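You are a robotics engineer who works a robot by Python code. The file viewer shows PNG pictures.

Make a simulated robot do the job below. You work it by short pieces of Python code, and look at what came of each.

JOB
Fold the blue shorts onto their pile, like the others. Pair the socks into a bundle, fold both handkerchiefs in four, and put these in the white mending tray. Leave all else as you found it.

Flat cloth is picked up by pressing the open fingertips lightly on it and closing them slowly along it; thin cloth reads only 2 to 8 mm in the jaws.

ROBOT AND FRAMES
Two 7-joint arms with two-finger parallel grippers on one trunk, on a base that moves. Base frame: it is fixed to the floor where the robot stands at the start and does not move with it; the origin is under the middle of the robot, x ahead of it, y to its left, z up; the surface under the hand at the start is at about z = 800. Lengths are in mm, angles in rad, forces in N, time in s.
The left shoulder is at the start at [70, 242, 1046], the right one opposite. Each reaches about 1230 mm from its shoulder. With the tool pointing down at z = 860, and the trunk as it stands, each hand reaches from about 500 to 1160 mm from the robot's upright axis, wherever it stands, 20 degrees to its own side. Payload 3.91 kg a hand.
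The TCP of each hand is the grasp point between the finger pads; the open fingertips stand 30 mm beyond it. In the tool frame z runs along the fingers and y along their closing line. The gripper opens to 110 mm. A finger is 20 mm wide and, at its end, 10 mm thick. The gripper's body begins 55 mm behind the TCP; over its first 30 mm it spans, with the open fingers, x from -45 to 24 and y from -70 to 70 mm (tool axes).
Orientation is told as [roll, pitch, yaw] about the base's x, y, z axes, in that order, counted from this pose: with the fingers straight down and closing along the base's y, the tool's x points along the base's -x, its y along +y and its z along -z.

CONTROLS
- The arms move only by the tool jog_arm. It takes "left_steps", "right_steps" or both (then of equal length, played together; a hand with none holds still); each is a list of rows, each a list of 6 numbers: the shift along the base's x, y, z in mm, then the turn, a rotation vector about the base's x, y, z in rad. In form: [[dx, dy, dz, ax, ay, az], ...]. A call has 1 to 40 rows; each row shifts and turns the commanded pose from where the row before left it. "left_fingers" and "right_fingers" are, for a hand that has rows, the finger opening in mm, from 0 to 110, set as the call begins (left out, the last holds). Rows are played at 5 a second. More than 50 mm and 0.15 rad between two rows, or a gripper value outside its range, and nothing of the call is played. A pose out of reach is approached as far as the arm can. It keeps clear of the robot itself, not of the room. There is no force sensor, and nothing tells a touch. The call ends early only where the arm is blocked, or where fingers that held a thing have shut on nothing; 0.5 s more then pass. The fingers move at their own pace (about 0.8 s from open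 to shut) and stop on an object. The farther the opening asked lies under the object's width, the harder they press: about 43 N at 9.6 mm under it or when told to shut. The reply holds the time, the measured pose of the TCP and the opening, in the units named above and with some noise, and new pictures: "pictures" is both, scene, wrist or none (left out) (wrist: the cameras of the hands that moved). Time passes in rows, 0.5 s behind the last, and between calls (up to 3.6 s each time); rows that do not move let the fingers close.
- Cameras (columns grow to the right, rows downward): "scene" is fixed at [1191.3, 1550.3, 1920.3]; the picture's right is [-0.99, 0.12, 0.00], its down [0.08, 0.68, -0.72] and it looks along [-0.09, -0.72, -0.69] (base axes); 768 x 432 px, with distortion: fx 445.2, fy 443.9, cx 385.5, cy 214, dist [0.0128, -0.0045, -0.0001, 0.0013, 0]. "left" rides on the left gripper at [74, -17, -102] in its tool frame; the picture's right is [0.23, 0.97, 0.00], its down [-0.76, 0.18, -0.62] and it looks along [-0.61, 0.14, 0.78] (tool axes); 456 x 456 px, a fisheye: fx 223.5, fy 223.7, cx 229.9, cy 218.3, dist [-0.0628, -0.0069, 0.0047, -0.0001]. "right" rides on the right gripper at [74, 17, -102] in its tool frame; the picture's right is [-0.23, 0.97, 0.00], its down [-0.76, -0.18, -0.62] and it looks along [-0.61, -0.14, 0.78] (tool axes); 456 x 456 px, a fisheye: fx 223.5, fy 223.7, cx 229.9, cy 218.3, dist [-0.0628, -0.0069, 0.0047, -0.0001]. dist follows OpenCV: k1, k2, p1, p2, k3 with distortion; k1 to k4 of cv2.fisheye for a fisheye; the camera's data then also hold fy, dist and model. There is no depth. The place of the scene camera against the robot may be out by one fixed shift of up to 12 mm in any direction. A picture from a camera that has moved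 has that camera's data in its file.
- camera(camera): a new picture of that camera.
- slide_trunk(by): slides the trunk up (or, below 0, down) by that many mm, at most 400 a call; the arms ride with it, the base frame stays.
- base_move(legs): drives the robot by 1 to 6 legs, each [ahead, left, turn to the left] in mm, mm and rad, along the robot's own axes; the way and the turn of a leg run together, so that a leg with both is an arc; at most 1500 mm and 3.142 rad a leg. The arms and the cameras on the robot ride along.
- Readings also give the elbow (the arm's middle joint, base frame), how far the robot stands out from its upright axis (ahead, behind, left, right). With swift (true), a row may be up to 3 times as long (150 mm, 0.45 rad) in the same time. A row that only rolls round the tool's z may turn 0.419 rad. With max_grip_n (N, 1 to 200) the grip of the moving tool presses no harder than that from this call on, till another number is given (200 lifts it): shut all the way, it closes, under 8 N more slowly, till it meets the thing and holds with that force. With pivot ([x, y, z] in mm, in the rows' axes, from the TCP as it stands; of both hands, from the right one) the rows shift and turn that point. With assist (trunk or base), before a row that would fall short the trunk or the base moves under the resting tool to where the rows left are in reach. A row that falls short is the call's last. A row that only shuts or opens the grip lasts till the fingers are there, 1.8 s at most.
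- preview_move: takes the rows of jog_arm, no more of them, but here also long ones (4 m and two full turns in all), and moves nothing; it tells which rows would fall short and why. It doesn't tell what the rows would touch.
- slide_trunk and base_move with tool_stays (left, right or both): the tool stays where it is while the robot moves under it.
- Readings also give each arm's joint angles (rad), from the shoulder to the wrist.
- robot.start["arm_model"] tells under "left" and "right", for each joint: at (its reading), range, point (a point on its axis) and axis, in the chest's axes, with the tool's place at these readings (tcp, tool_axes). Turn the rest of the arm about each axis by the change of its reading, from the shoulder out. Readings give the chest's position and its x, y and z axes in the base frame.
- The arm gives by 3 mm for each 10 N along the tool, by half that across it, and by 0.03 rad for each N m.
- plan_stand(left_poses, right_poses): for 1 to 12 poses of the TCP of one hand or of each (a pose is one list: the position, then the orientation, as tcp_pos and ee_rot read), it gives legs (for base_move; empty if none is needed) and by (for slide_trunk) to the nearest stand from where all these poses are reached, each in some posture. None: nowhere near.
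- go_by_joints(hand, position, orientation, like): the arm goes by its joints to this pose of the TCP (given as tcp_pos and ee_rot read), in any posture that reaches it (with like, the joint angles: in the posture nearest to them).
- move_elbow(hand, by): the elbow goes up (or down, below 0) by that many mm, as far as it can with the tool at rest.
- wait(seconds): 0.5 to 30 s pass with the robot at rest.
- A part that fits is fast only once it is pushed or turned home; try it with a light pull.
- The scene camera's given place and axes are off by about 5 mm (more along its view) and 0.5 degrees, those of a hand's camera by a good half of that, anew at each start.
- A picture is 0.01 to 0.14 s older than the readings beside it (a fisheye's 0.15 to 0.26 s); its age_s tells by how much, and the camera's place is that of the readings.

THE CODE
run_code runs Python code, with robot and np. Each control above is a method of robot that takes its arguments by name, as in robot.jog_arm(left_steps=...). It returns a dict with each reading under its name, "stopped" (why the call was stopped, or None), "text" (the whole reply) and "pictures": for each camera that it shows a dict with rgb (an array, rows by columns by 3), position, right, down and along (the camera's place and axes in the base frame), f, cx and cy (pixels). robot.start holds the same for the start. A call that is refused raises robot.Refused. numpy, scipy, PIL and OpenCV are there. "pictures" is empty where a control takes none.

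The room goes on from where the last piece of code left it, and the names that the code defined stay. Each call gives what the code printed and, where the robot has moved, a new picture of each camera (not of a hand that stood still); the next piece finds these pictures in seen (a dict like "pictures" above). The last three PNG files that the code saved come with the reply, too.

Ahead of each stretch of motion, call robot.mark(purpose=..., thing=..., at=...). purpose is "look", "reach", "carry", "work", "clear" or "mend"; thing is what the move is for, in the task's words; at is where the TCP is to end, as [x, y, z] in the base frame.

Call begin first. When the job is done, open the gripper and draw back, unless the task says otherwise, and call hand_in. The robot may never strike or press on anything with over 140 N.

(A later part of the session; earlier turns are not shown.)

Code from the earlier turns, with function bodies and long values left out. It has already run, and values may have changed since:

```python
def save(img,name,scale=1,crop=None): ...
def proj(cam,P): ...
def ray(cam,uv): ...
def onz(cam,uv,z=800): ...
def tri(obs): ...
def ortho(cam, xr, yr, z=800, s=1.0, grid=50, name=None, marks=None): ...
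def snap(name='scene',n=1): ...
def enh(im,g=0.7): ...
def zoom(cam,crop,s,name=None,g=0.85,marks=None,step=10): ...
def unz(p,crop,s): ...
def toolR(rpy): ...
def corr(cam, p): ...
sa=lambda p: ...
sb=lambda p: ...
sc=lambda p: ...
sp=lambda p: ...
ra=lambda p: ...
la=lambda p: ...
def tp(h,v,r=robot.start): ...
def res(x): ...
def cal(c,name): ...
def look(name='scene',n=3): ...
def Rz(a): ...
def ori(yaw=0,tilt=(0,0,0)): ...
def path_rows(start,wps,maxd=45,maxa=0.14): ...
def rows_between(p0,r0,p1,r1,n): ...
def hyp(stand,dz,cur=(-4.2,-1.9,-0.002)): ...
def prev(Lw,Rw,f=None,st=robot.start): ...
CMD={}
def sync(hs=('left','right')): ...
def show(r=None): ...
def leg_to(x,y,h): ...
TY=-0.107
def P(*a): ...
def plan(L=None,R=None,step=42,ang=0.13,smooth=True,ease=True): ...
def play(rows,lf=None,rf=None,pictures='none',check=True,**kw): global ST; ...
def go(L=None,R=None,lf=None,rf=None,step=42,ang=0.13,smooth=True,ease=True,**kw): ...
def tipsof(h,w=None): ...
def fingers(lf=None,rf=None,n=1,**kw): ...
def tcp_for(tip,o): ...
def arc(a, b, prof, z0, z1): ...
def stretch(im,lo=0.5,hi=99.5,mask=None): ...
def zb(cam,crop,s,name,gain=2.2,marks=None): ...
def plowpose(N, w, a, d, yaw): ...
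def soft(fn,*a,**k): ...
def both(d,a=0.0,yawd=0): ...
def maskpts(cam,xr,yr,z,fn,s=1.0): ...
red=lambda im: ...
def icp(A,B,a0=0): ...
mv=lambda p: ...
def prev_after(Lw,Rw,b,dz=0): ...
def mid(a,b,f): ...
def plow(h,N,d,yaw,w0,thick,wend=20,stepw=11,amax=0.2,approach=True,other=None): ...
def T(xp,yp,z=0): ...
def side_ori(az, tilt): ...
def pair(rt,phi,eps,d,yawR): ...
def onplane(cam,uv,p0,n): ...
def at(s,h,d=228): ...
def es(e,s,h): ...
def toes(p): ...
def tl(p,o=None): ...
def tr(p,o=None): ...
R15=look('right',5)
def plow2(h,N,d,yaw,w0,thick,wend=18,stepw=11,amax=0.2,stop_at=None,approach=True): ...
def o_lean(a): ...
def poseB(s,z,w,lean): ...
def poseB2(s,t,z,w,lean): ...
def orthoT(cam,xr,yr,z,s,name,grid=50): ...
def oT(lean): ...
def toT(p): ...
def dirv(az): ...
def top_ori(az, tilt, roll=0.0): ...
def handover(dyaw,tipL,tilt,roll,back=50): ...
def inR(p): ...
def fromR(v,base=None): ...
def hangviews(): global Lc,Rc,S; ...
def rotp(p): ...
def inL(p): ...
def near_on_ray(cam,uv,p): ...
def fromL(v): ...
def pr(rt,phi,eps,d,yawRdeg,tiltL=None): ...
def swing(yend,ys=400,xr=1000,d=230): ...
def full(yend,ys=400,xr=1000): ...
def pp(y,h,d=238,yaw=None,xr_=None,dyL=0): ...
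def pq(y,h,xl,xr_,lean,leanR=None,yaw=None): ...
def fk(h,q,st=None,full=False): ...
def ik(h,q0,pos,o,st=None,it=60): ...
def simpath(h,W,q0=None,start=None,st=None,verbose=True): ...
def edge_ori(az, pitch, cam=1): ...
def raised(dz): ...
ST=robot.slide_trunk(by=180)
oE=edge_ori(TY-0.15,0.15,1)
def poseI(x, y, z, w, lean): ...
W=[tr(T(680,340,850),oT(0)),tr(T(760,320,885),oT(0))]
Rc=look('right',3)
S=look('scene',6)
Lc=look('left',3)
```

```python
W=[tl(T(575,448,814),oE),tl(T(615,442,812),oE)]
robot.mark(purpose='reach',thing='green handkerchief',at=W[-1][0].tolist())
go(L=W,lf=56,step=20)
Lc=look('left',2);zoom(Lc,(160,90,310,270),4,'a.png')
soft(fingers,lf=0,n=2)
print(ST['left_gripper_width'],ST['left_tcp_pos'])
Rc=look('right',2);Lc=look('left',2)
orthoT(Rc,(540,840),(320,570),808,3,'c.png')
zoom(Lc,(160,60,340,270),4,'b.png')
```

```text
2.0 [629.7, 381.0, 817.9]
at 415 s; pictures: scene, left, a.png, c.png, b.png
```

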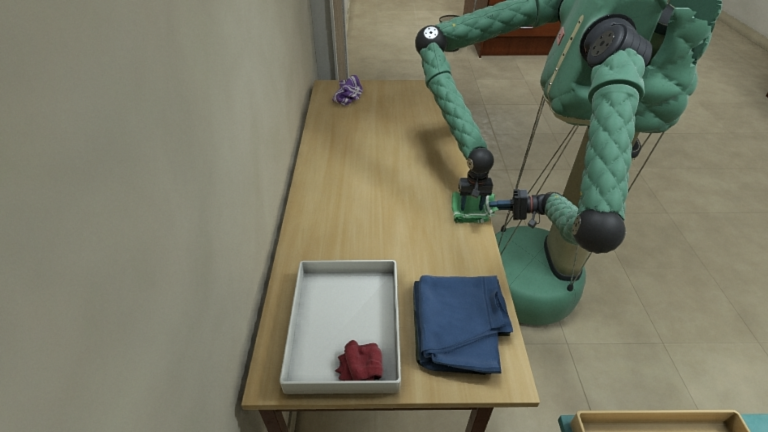

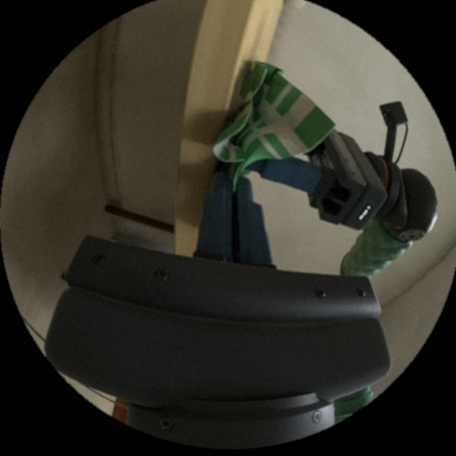

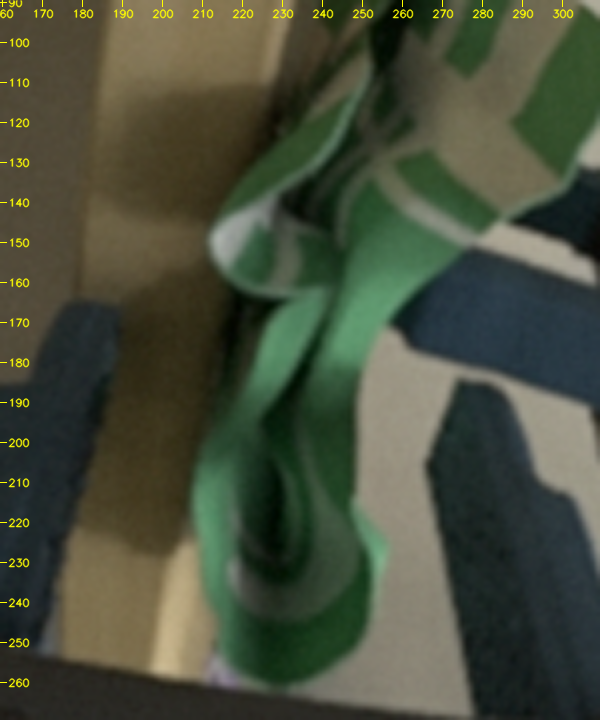

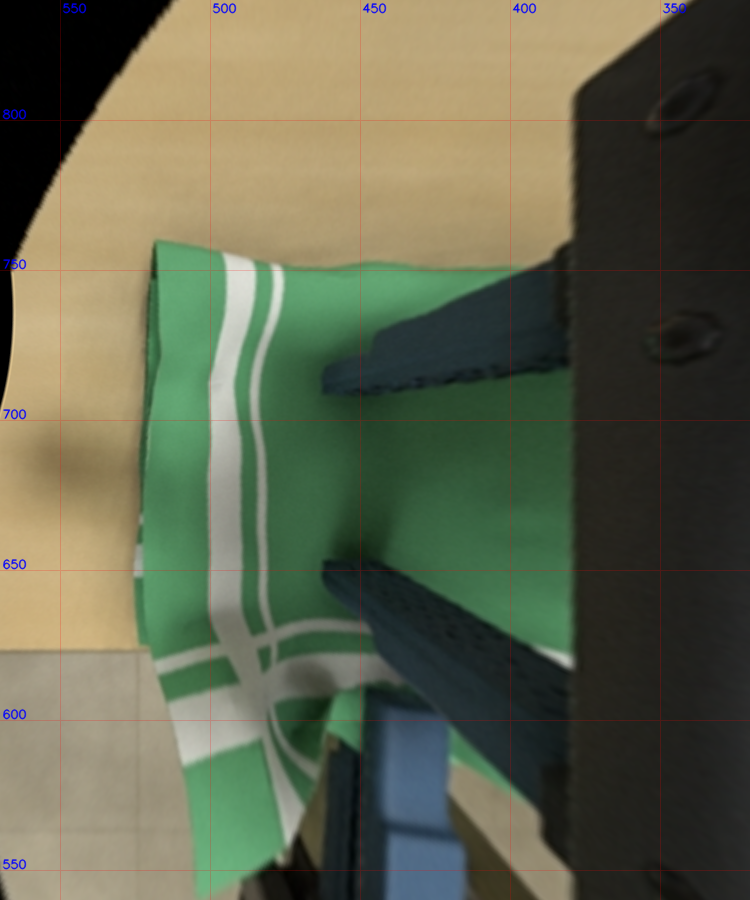

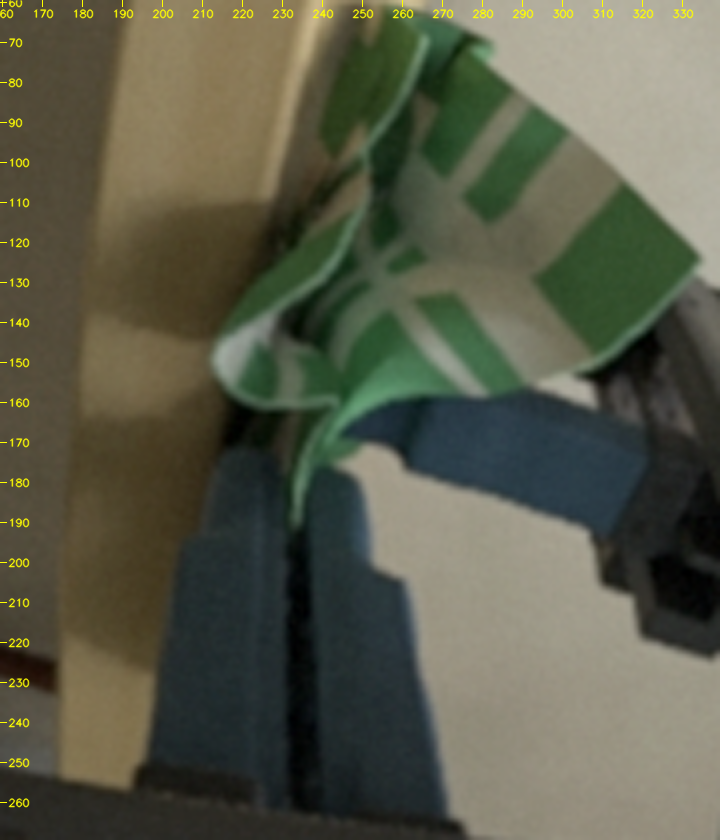

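```python
robot.mark(purpose='work',thing='green handkerchief',at=tl(T(652,442,818),oE)[0].tolist())
go(R=[tr(T(720,450,900),oT(0))],step=30)
go(L=[tl(T(632,442,848),oE),tl(T(660,442,856),oE),tl(T(657,442,835),oE),tl(T(652,442,819),oE)],step=14)
show()
Rc=look('right',3);S=look('scene',6);Lc=look('left',3)
orthoT(Rc,(540,840),(320,570),808,3,'c.png')
zoom(Lc,(160,20,340,250),4,'b.png')
orthoT(S,(540,840),(320,570),802,3,'a.png')
```

```text
left [666.3, 376.9, 824.4] [1.424, 0.002, -1.826] w 2.0 cmd [666.8 377.4 823.5] q [ 0.54  1.12 -1.98  2.22 -1.26 -1.48  0.52] elb [567.0, 824.0, 1139.0]
right [763.2, 371.1, 931.2] [0.002, -0.007, -1.676] w 55.8 cmd [763.9 370.5 930. ] q [ 1.5  -0.12 -2.    1.8  -1.76  1.19  0.35] elb [828.0, -88.0, 1320.0]
t 418.1 base [260.7, 152.4, -0.164] chest [269.4, 155.9, 1374.2]
at 419 s; pictures: scene, right, left, c.png, b.png, a.png
```

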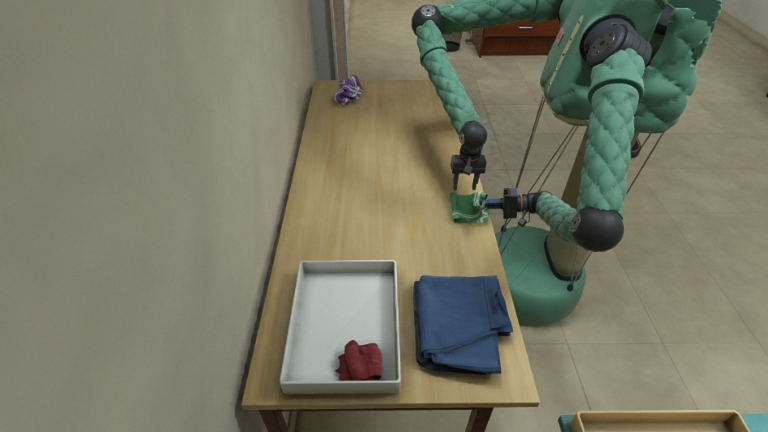

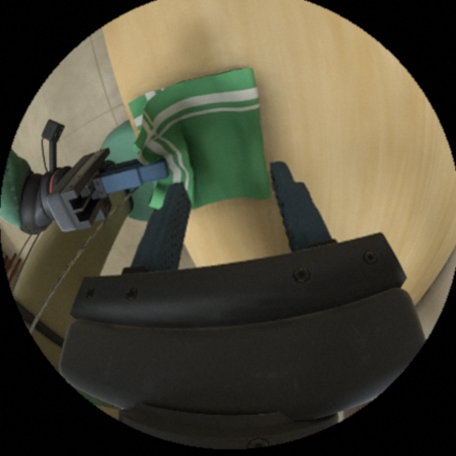

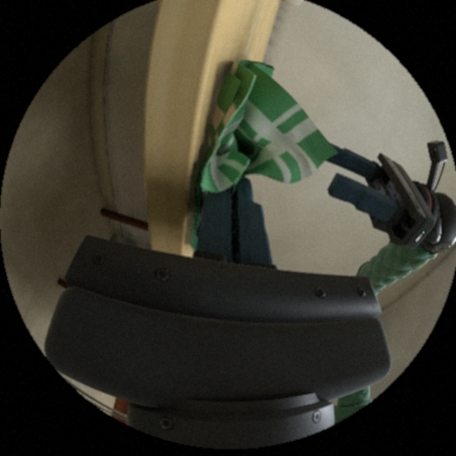

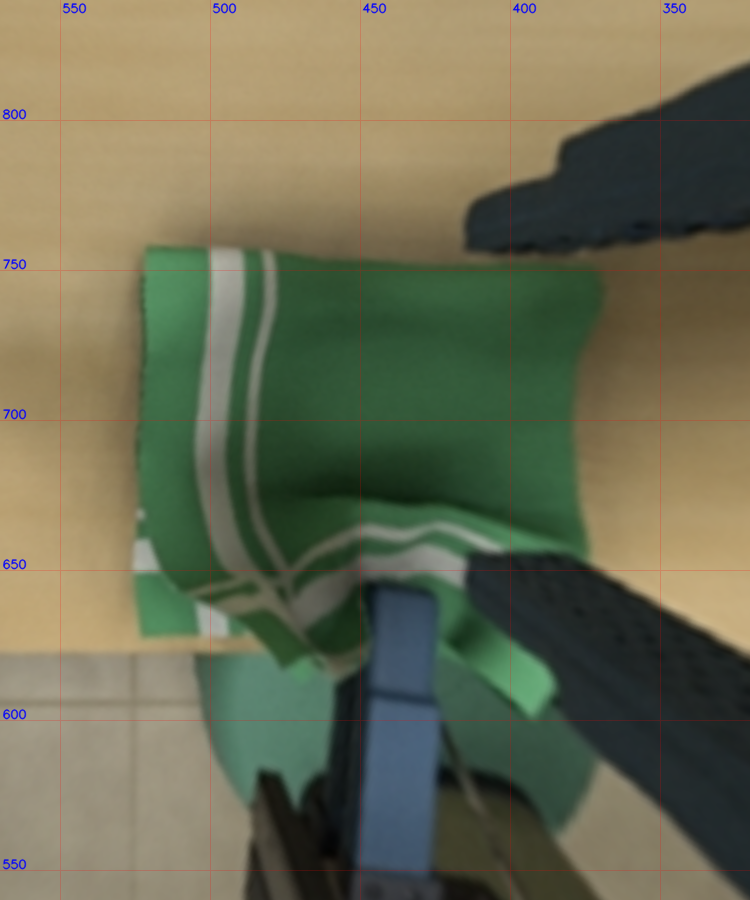

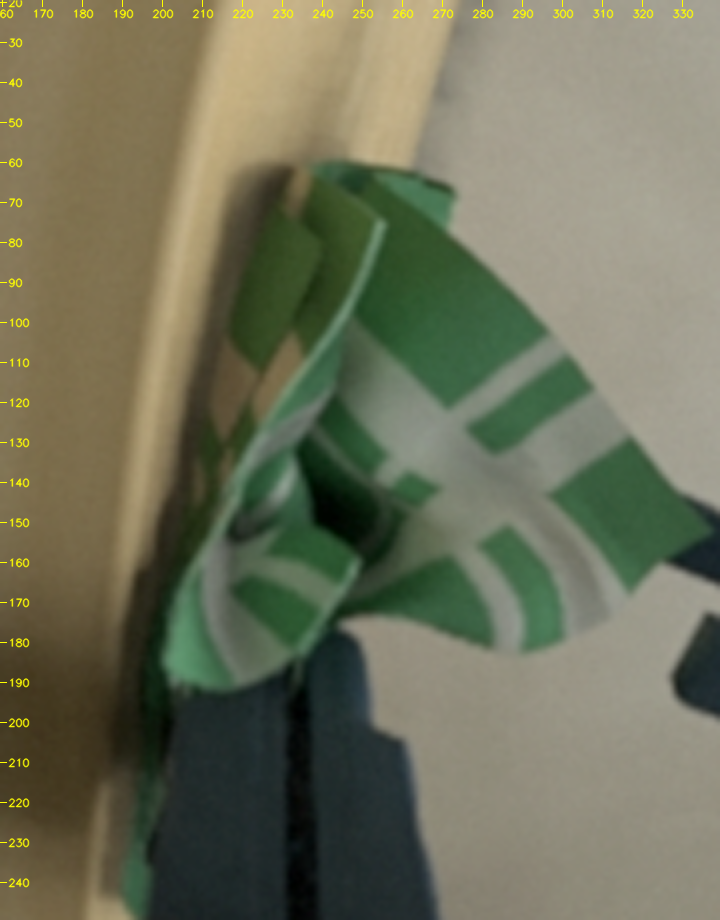

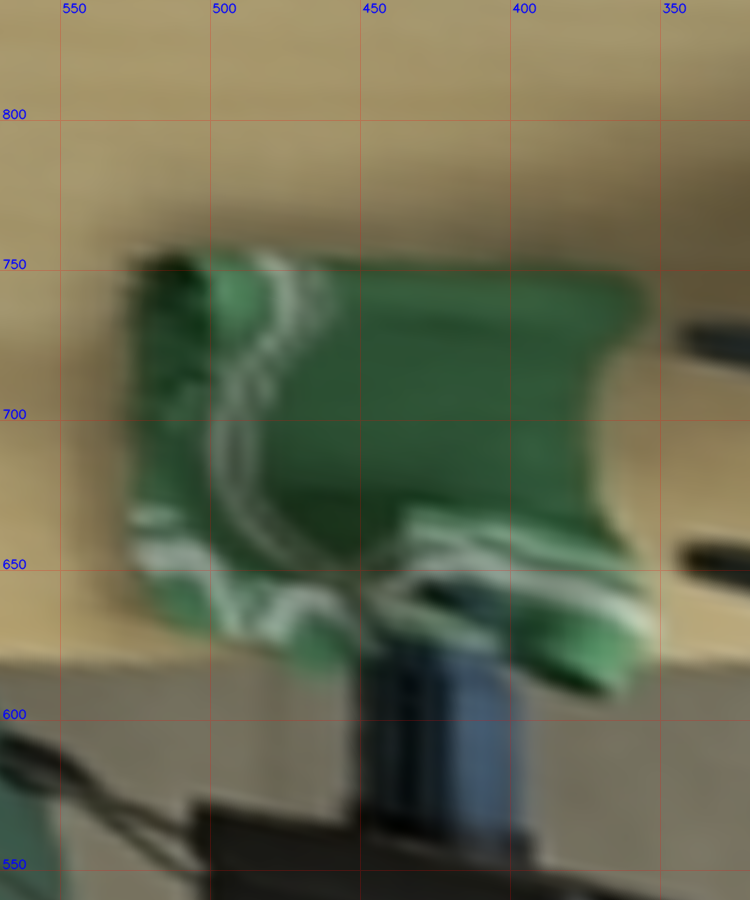

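```python
oE2=edge_ori(TY-0.15,0.3,1)
Lw=[tl(T(662,442,880),oE),tl(T(705,444,925),oE2),tl(T(748,445,930),oE2),tl(T(768,445,917),oE2)]
Rw=[tr(T(770,430,960),oT(0)),tr(T(820,400,1000),oT(0)),tr(T(850,385,1005),oT(0)),tr(T(855,380,1005),oT(0))]
robot.mark(purpose='work',thing='green handkerchief',at=Lw[-1][0].tolist())
go(L=Lw,R=Rw,step=22)
show()
Rc=look('right',3);S=look('scene',6);Lc=look('left',3)
zoom(Rc,(60,20,300,240),4,'c.png')
zoom(Lc,(40,20,340,280),3.2,'b.png')
zoom(S,(420,160,520,235),9,'a.png')
```

```text
left [783.2, 367.6, 927.0] [1.276, -0.002, -1.827] w 2.0 cmd [783.4 367.7 925.9] q [ 0.8   1.25 -1.88  2.39 -0.84 -1.24  0.36] elb [585.0, 851.0, 1224.0]
right [889.7, 287.2, 1036.1] [0.002, -0.007, -1.676] w 55.8 cmd [ 890.7  286.5 1035. ] q [ 1.62  0.07 -1.89  1.77 -1.59  1.25  0.07] elb [824.0, -187.0, 1390.0]
t 421.2 base [260.7, 152.4, -0.164] chest [270.8, 154.8, 1374.0]
at 421 s; pictures: scene, right, left, c.png, b.png, a.png
```

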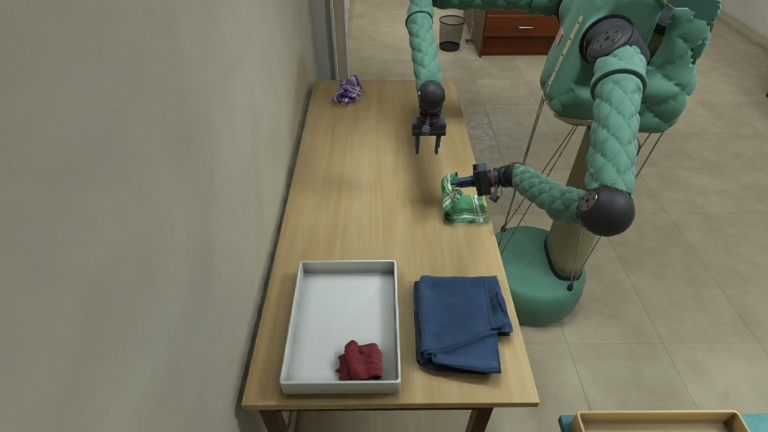

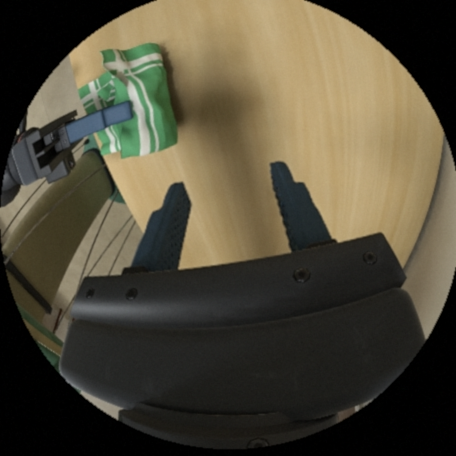

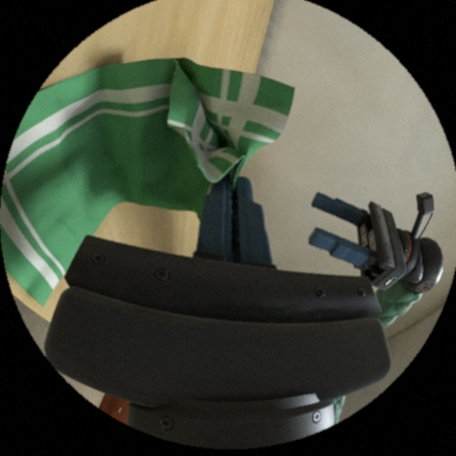

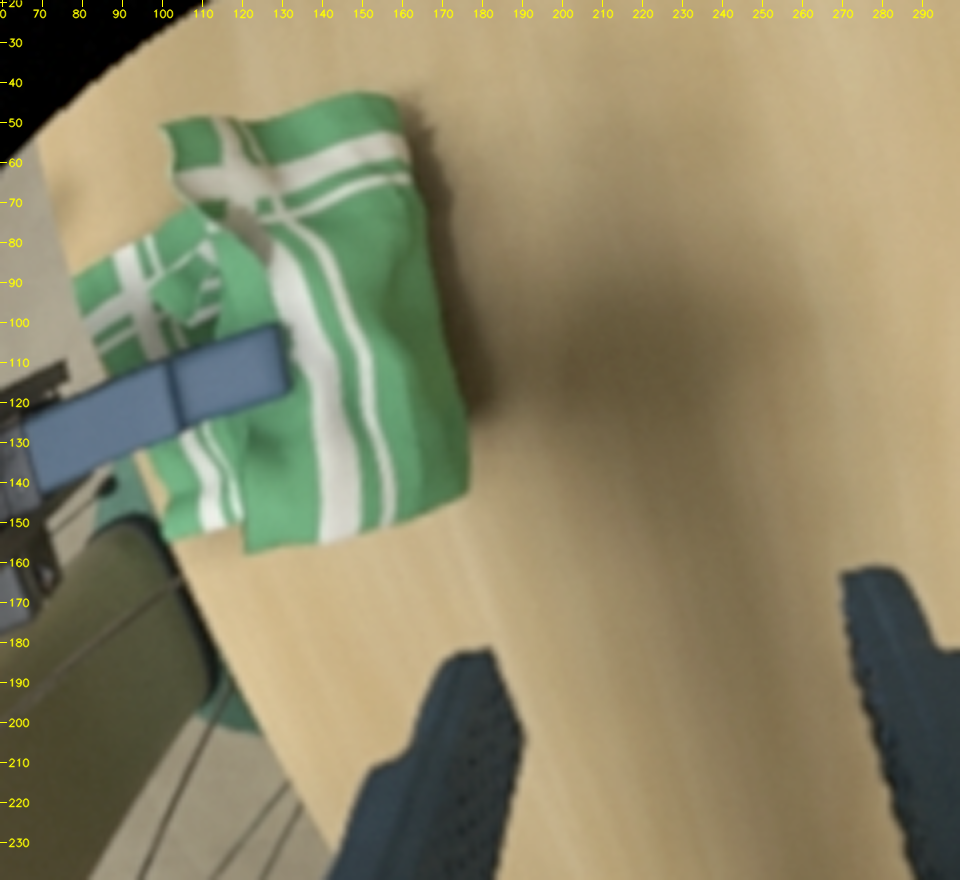

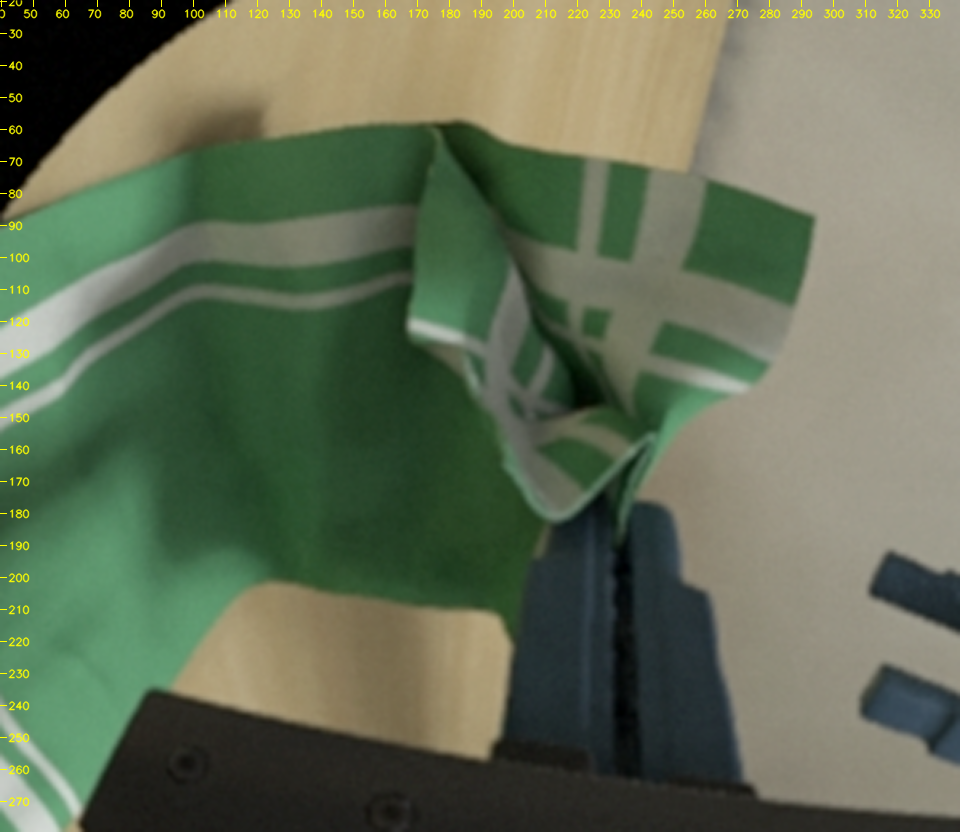

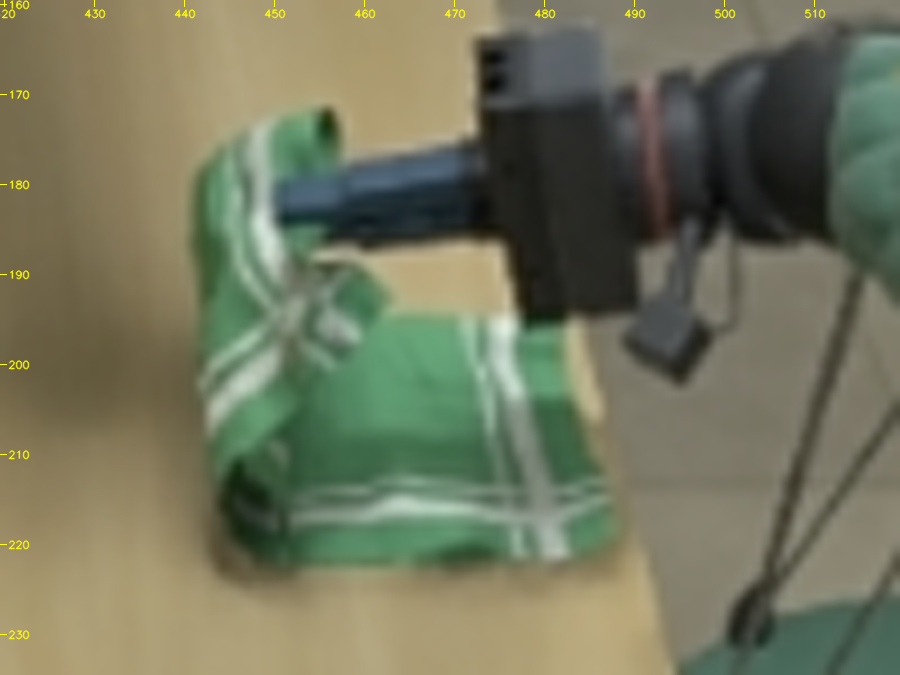

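```python
Lw=[tl(T(725,445,908),oE2),tl(T(685,444,875),oE2),tl(T(659,443,842),oE),tl(T(648,443,820),oE)]
Rw=[tr(T(850,385,1003),oT(0)),tr(T(820,410,985),oT(0)),tr(T(770,440,950),oT(0)),tr(T(735,450,905),oT(0))]
robot.mark(purpose='work',thing='green handkerchief',at=Lw[-1][0].tolist())
go(L=Lw,R=Rw,step=22)
show()
Rc=look('right',3);S=look('scene',6);Lc=look('left',3)
orthoT(Rc,(540,840),(320,570),808,3,'c.png')
zoom(Lc,(160,20,340,250),4,'b.png')
orthoT(S,(540,840),(320,570),802,3,'a.png')
```

```text
left [662.2, 378.4, 825.5] [1.421, 0.004, -1.829] w 2.0 cmd [662.9 378.8 824.5] q [ 0.55  1.12 -1.99  2.22 -1.26 -1.49  0.52] elb [567.0, 825.0, 1141.0]
right [777.7, 369.2, 936.4] [0.002, -0.007, -1.676] w 55.8 cmd [778.9 368.9 935. ] q [ 1.51 -0.12 -1.99  1.78 -1.74  1.19  0.32] elb [829.0, -91.0, 1327.0]
t 424.1 base [260.7, 152.4, -0.164] chest [269.5, 155.8, 1374.8]
at 424 s; pictures: scene, right, left, c.png, b.png, a.png
```

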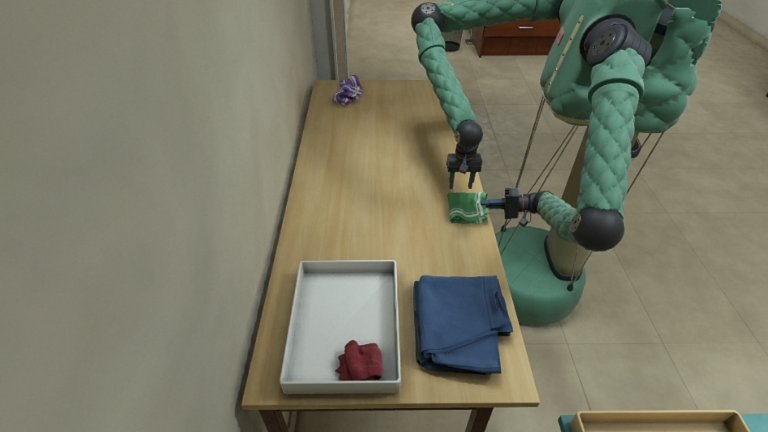

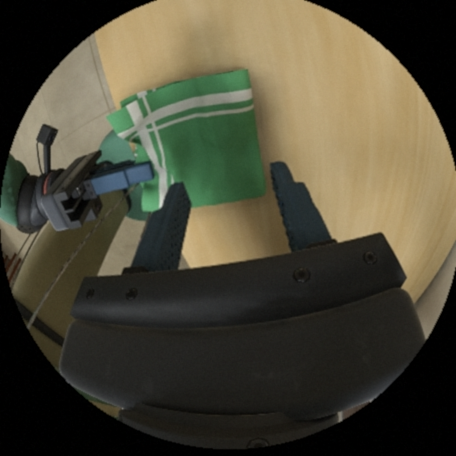

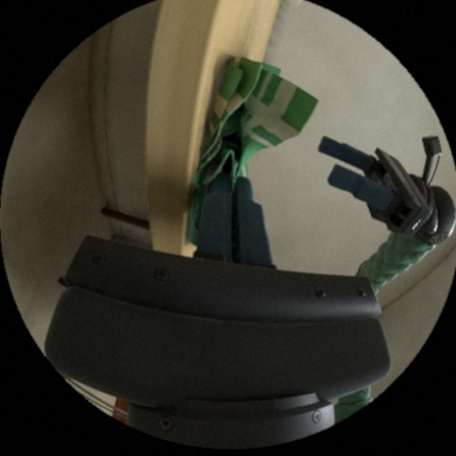

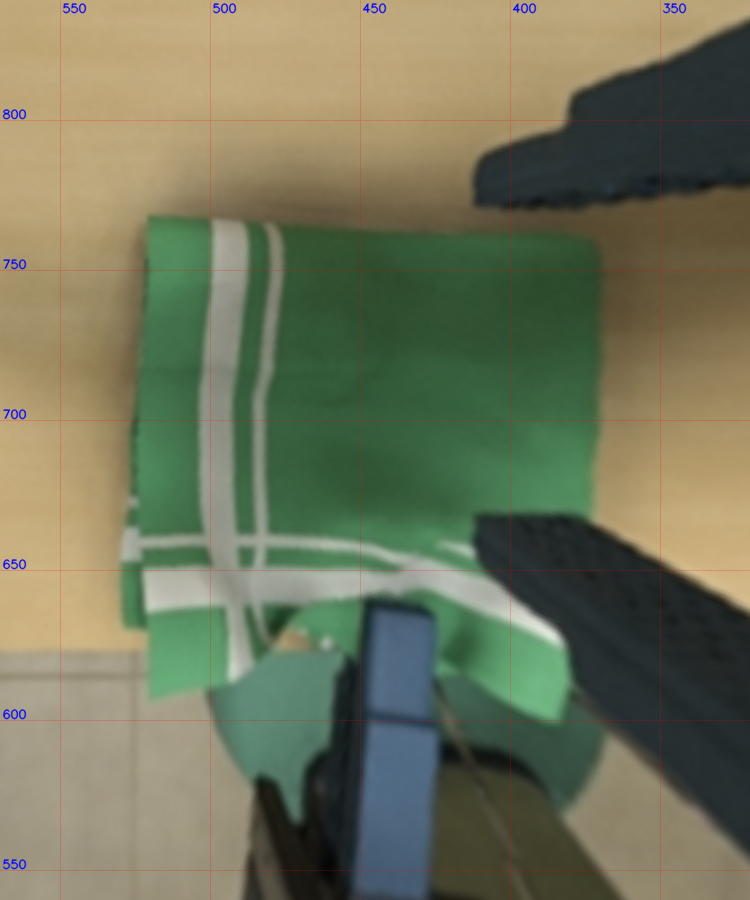

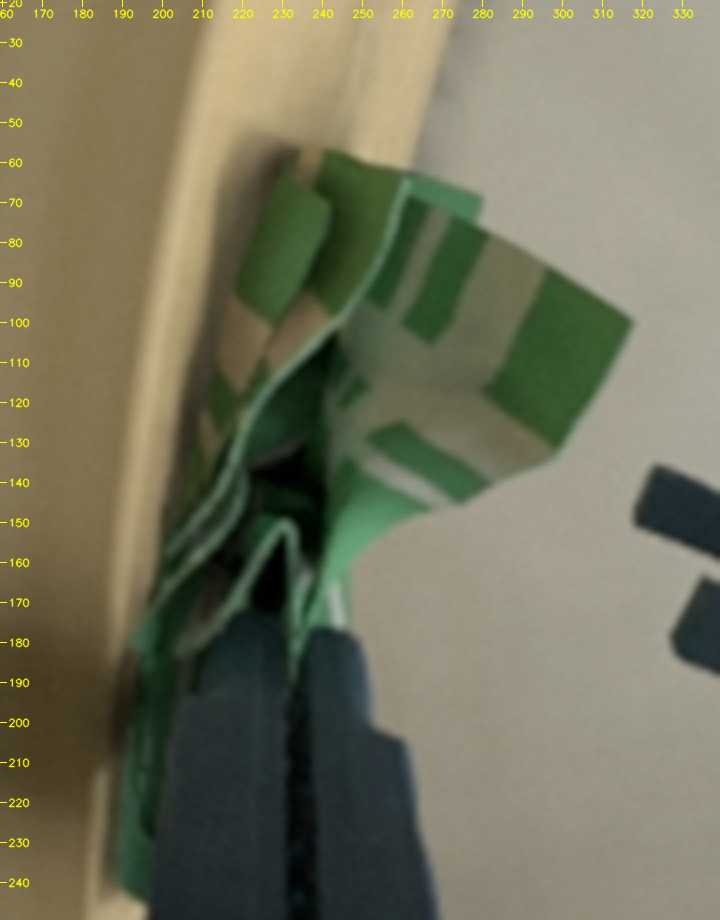

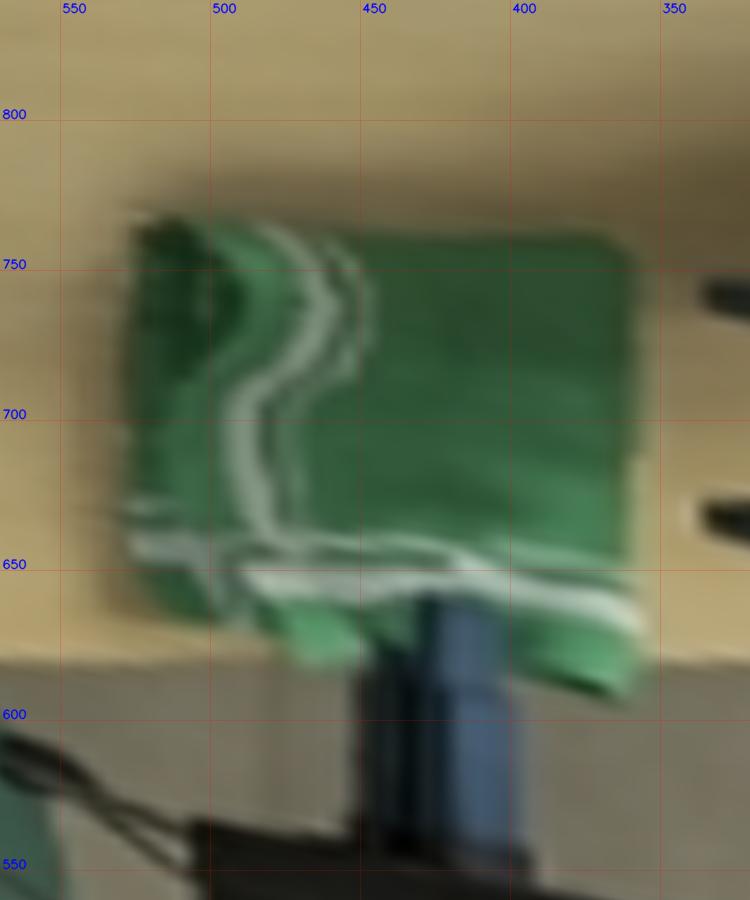

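```python
robot.mark(purpose='reach',thing='green handkerchief',at=T(710,450,831).tolist())
soft(go,R=[tr(T(710,450,835),oT(0)),tr(T(710,450,801.8),oT(0))],rf=30,step=22)
robot.mark(purpose='clear',thing='green handkerchief',at=tl(T(555,450,810),oE)[0].tolist())
soft(fingers,lf=14,n=1)
soft(go,L=[tl(T(605,447,823),oE)],step=16)
robot.mark(purpose='carry',thing='green handkerchief',at=T(664,450,831).tolist())
soft(go,L=[tl(T(552,454,812),oE)],R=[tr(T(664,450,801.8),oT(0))],lf=64,step=14)
show()
Rc=look('right',3);S=look('scene',6);Lc=look('left',3)
orthoT(Rc,(540,840),(320,570),804,3,'c.png')
zoom(Lc,(160,20,340,250),4,'b.png')
```

```text
left [568.7, 400.0, 817.7] [1.422, 0.0, -1.829] w 63.6 cmd [568.6 400.  816.5] q [ 0.42  1.12 -2.05  2.22 -1.41 -1.6   0.52] elb [534.0, 831.0, 1127.0]
right [707.1, 377.2, 832.9] [0.002, -0.007, -1.676] w 29.6 cmd [708.3 376.5 831.8] q [ 1.37 -0.18 -2.12  1.77 -1.9   1.13  0.45] elb [816.0, -57.0, 1253.0]
t 429.2 base [260.7, 152.4, -0.164] chest [268.2, 156.3, 1374.5]
at 429 s; pictures: scene, right, left, c.png, b.png
```

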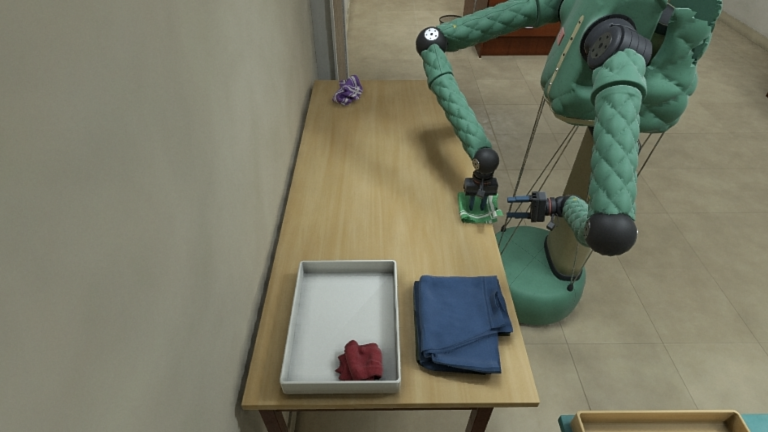

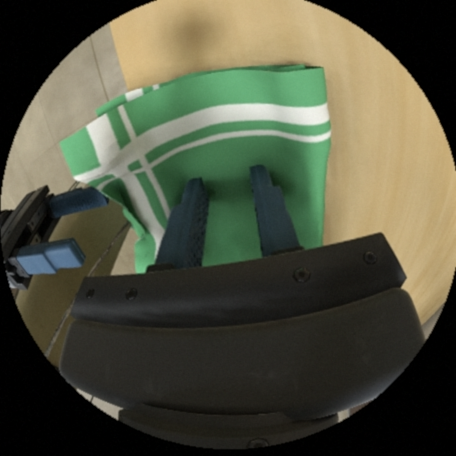

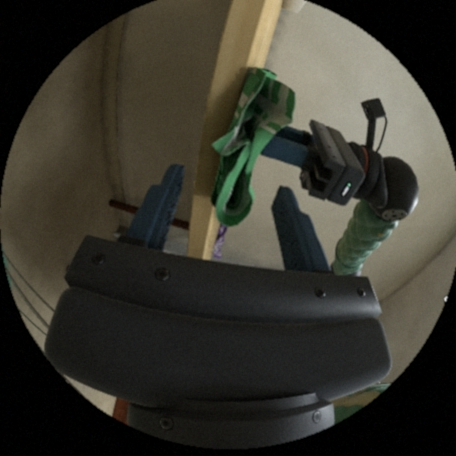

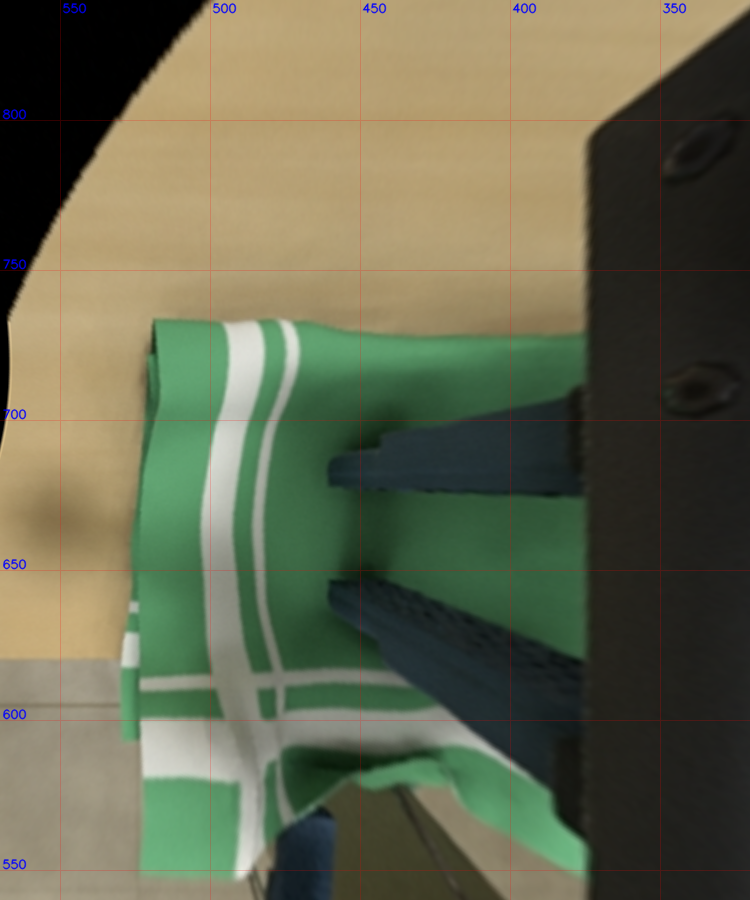

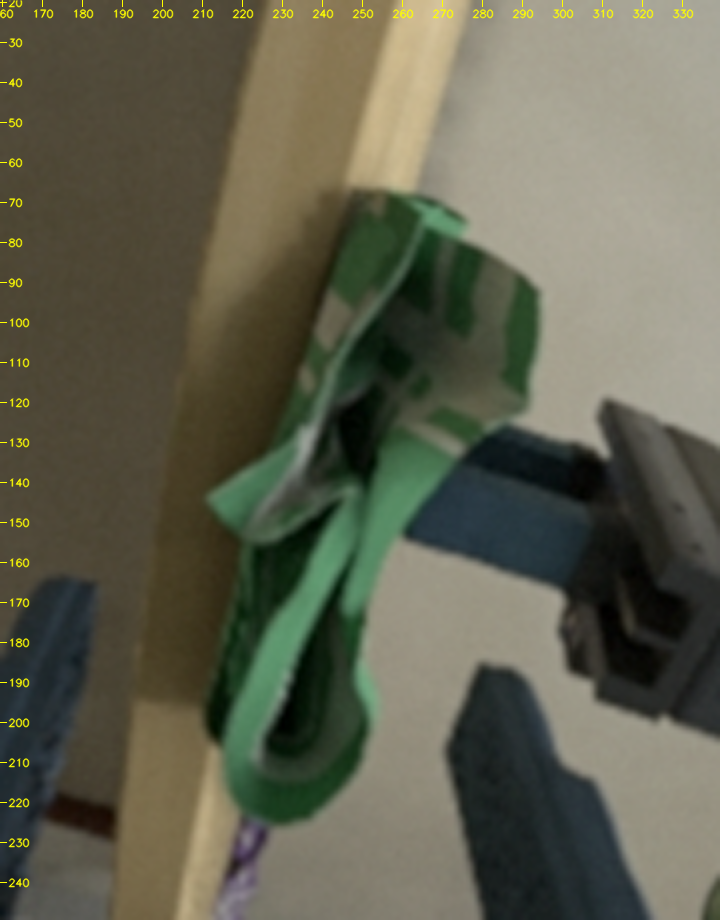

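```python
W=[tl(T(585,449,806),oE),tl(T(615,444,805),oE)]
robot.mark(purpose='reach',thing='green handkerchief',at=W[-1][0].tolist())
soft(go,L=W,R=[tr(T(657,450,801.3),oT(0)),tr(T(656,450,801.3),oT(0))],step=18)
Lc=look('left',2);zoom(Lc,(160,90,310,270),4,'a.png')
soft(fingers,lf=0,n=2)
print(ST['left_gripper_width'],ST['left_tcp_pos'])
Rc=look('right',2);Lc=look('left',2)
orthoT(Rc,(540,840),(320,570),808,3,'c.png')
zoom(Lc,(160,40,340,250),4,'b.png')
```

```text
3.1 [629.5, 382.8, 810.9]
at 432 s; pictures: scene, right, left, a.png, c.png, b.png
```

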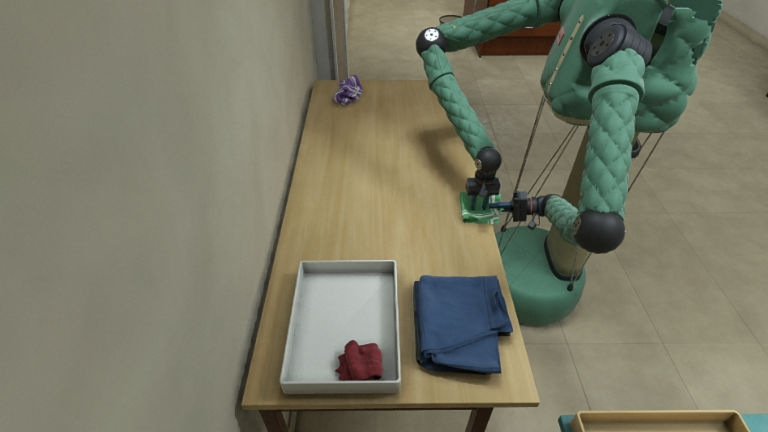

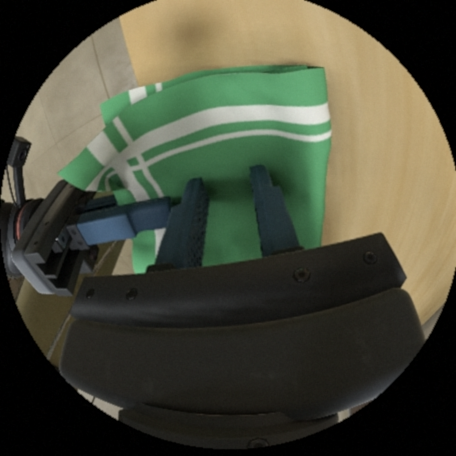

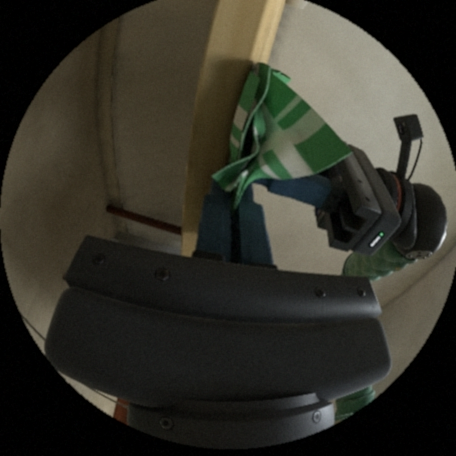

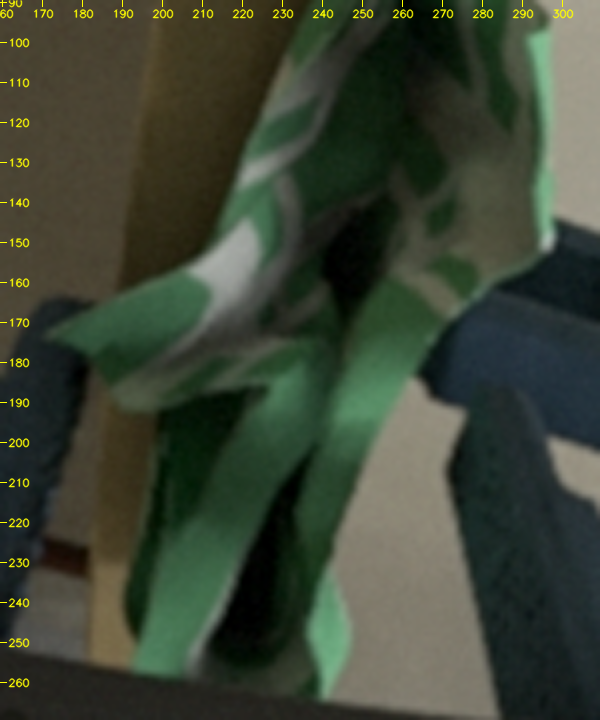

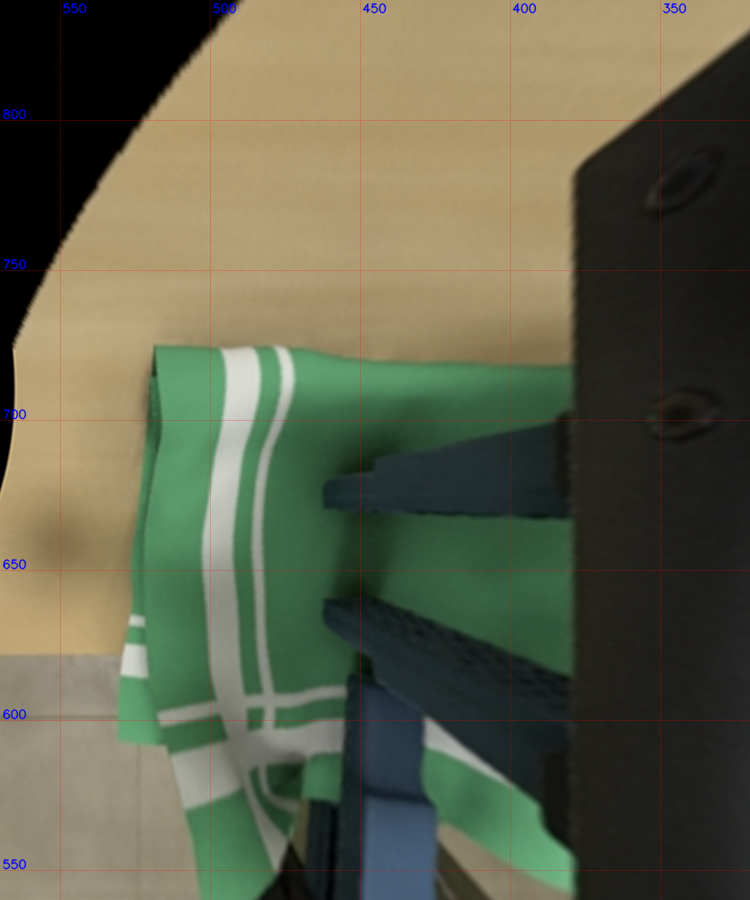

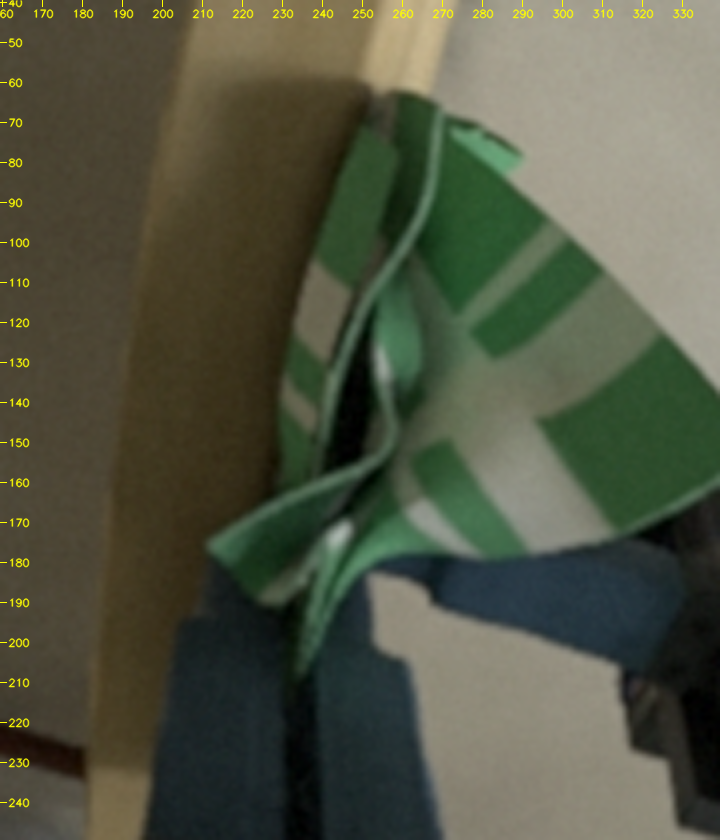

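```python
zoom(R15,(170,45,380,190),4.6,'a.png')
ortho(R15,(1000,1260),(-730,-400),z=820,s=3,name='b.png')
zoom(S,(325,68,372,112),19,'c.png',step=5)
print(R15['position'])
```

```text
[1191.819 -503.225 1098.517]
at 432 s; pictures: a.png, b.png, c.png
```

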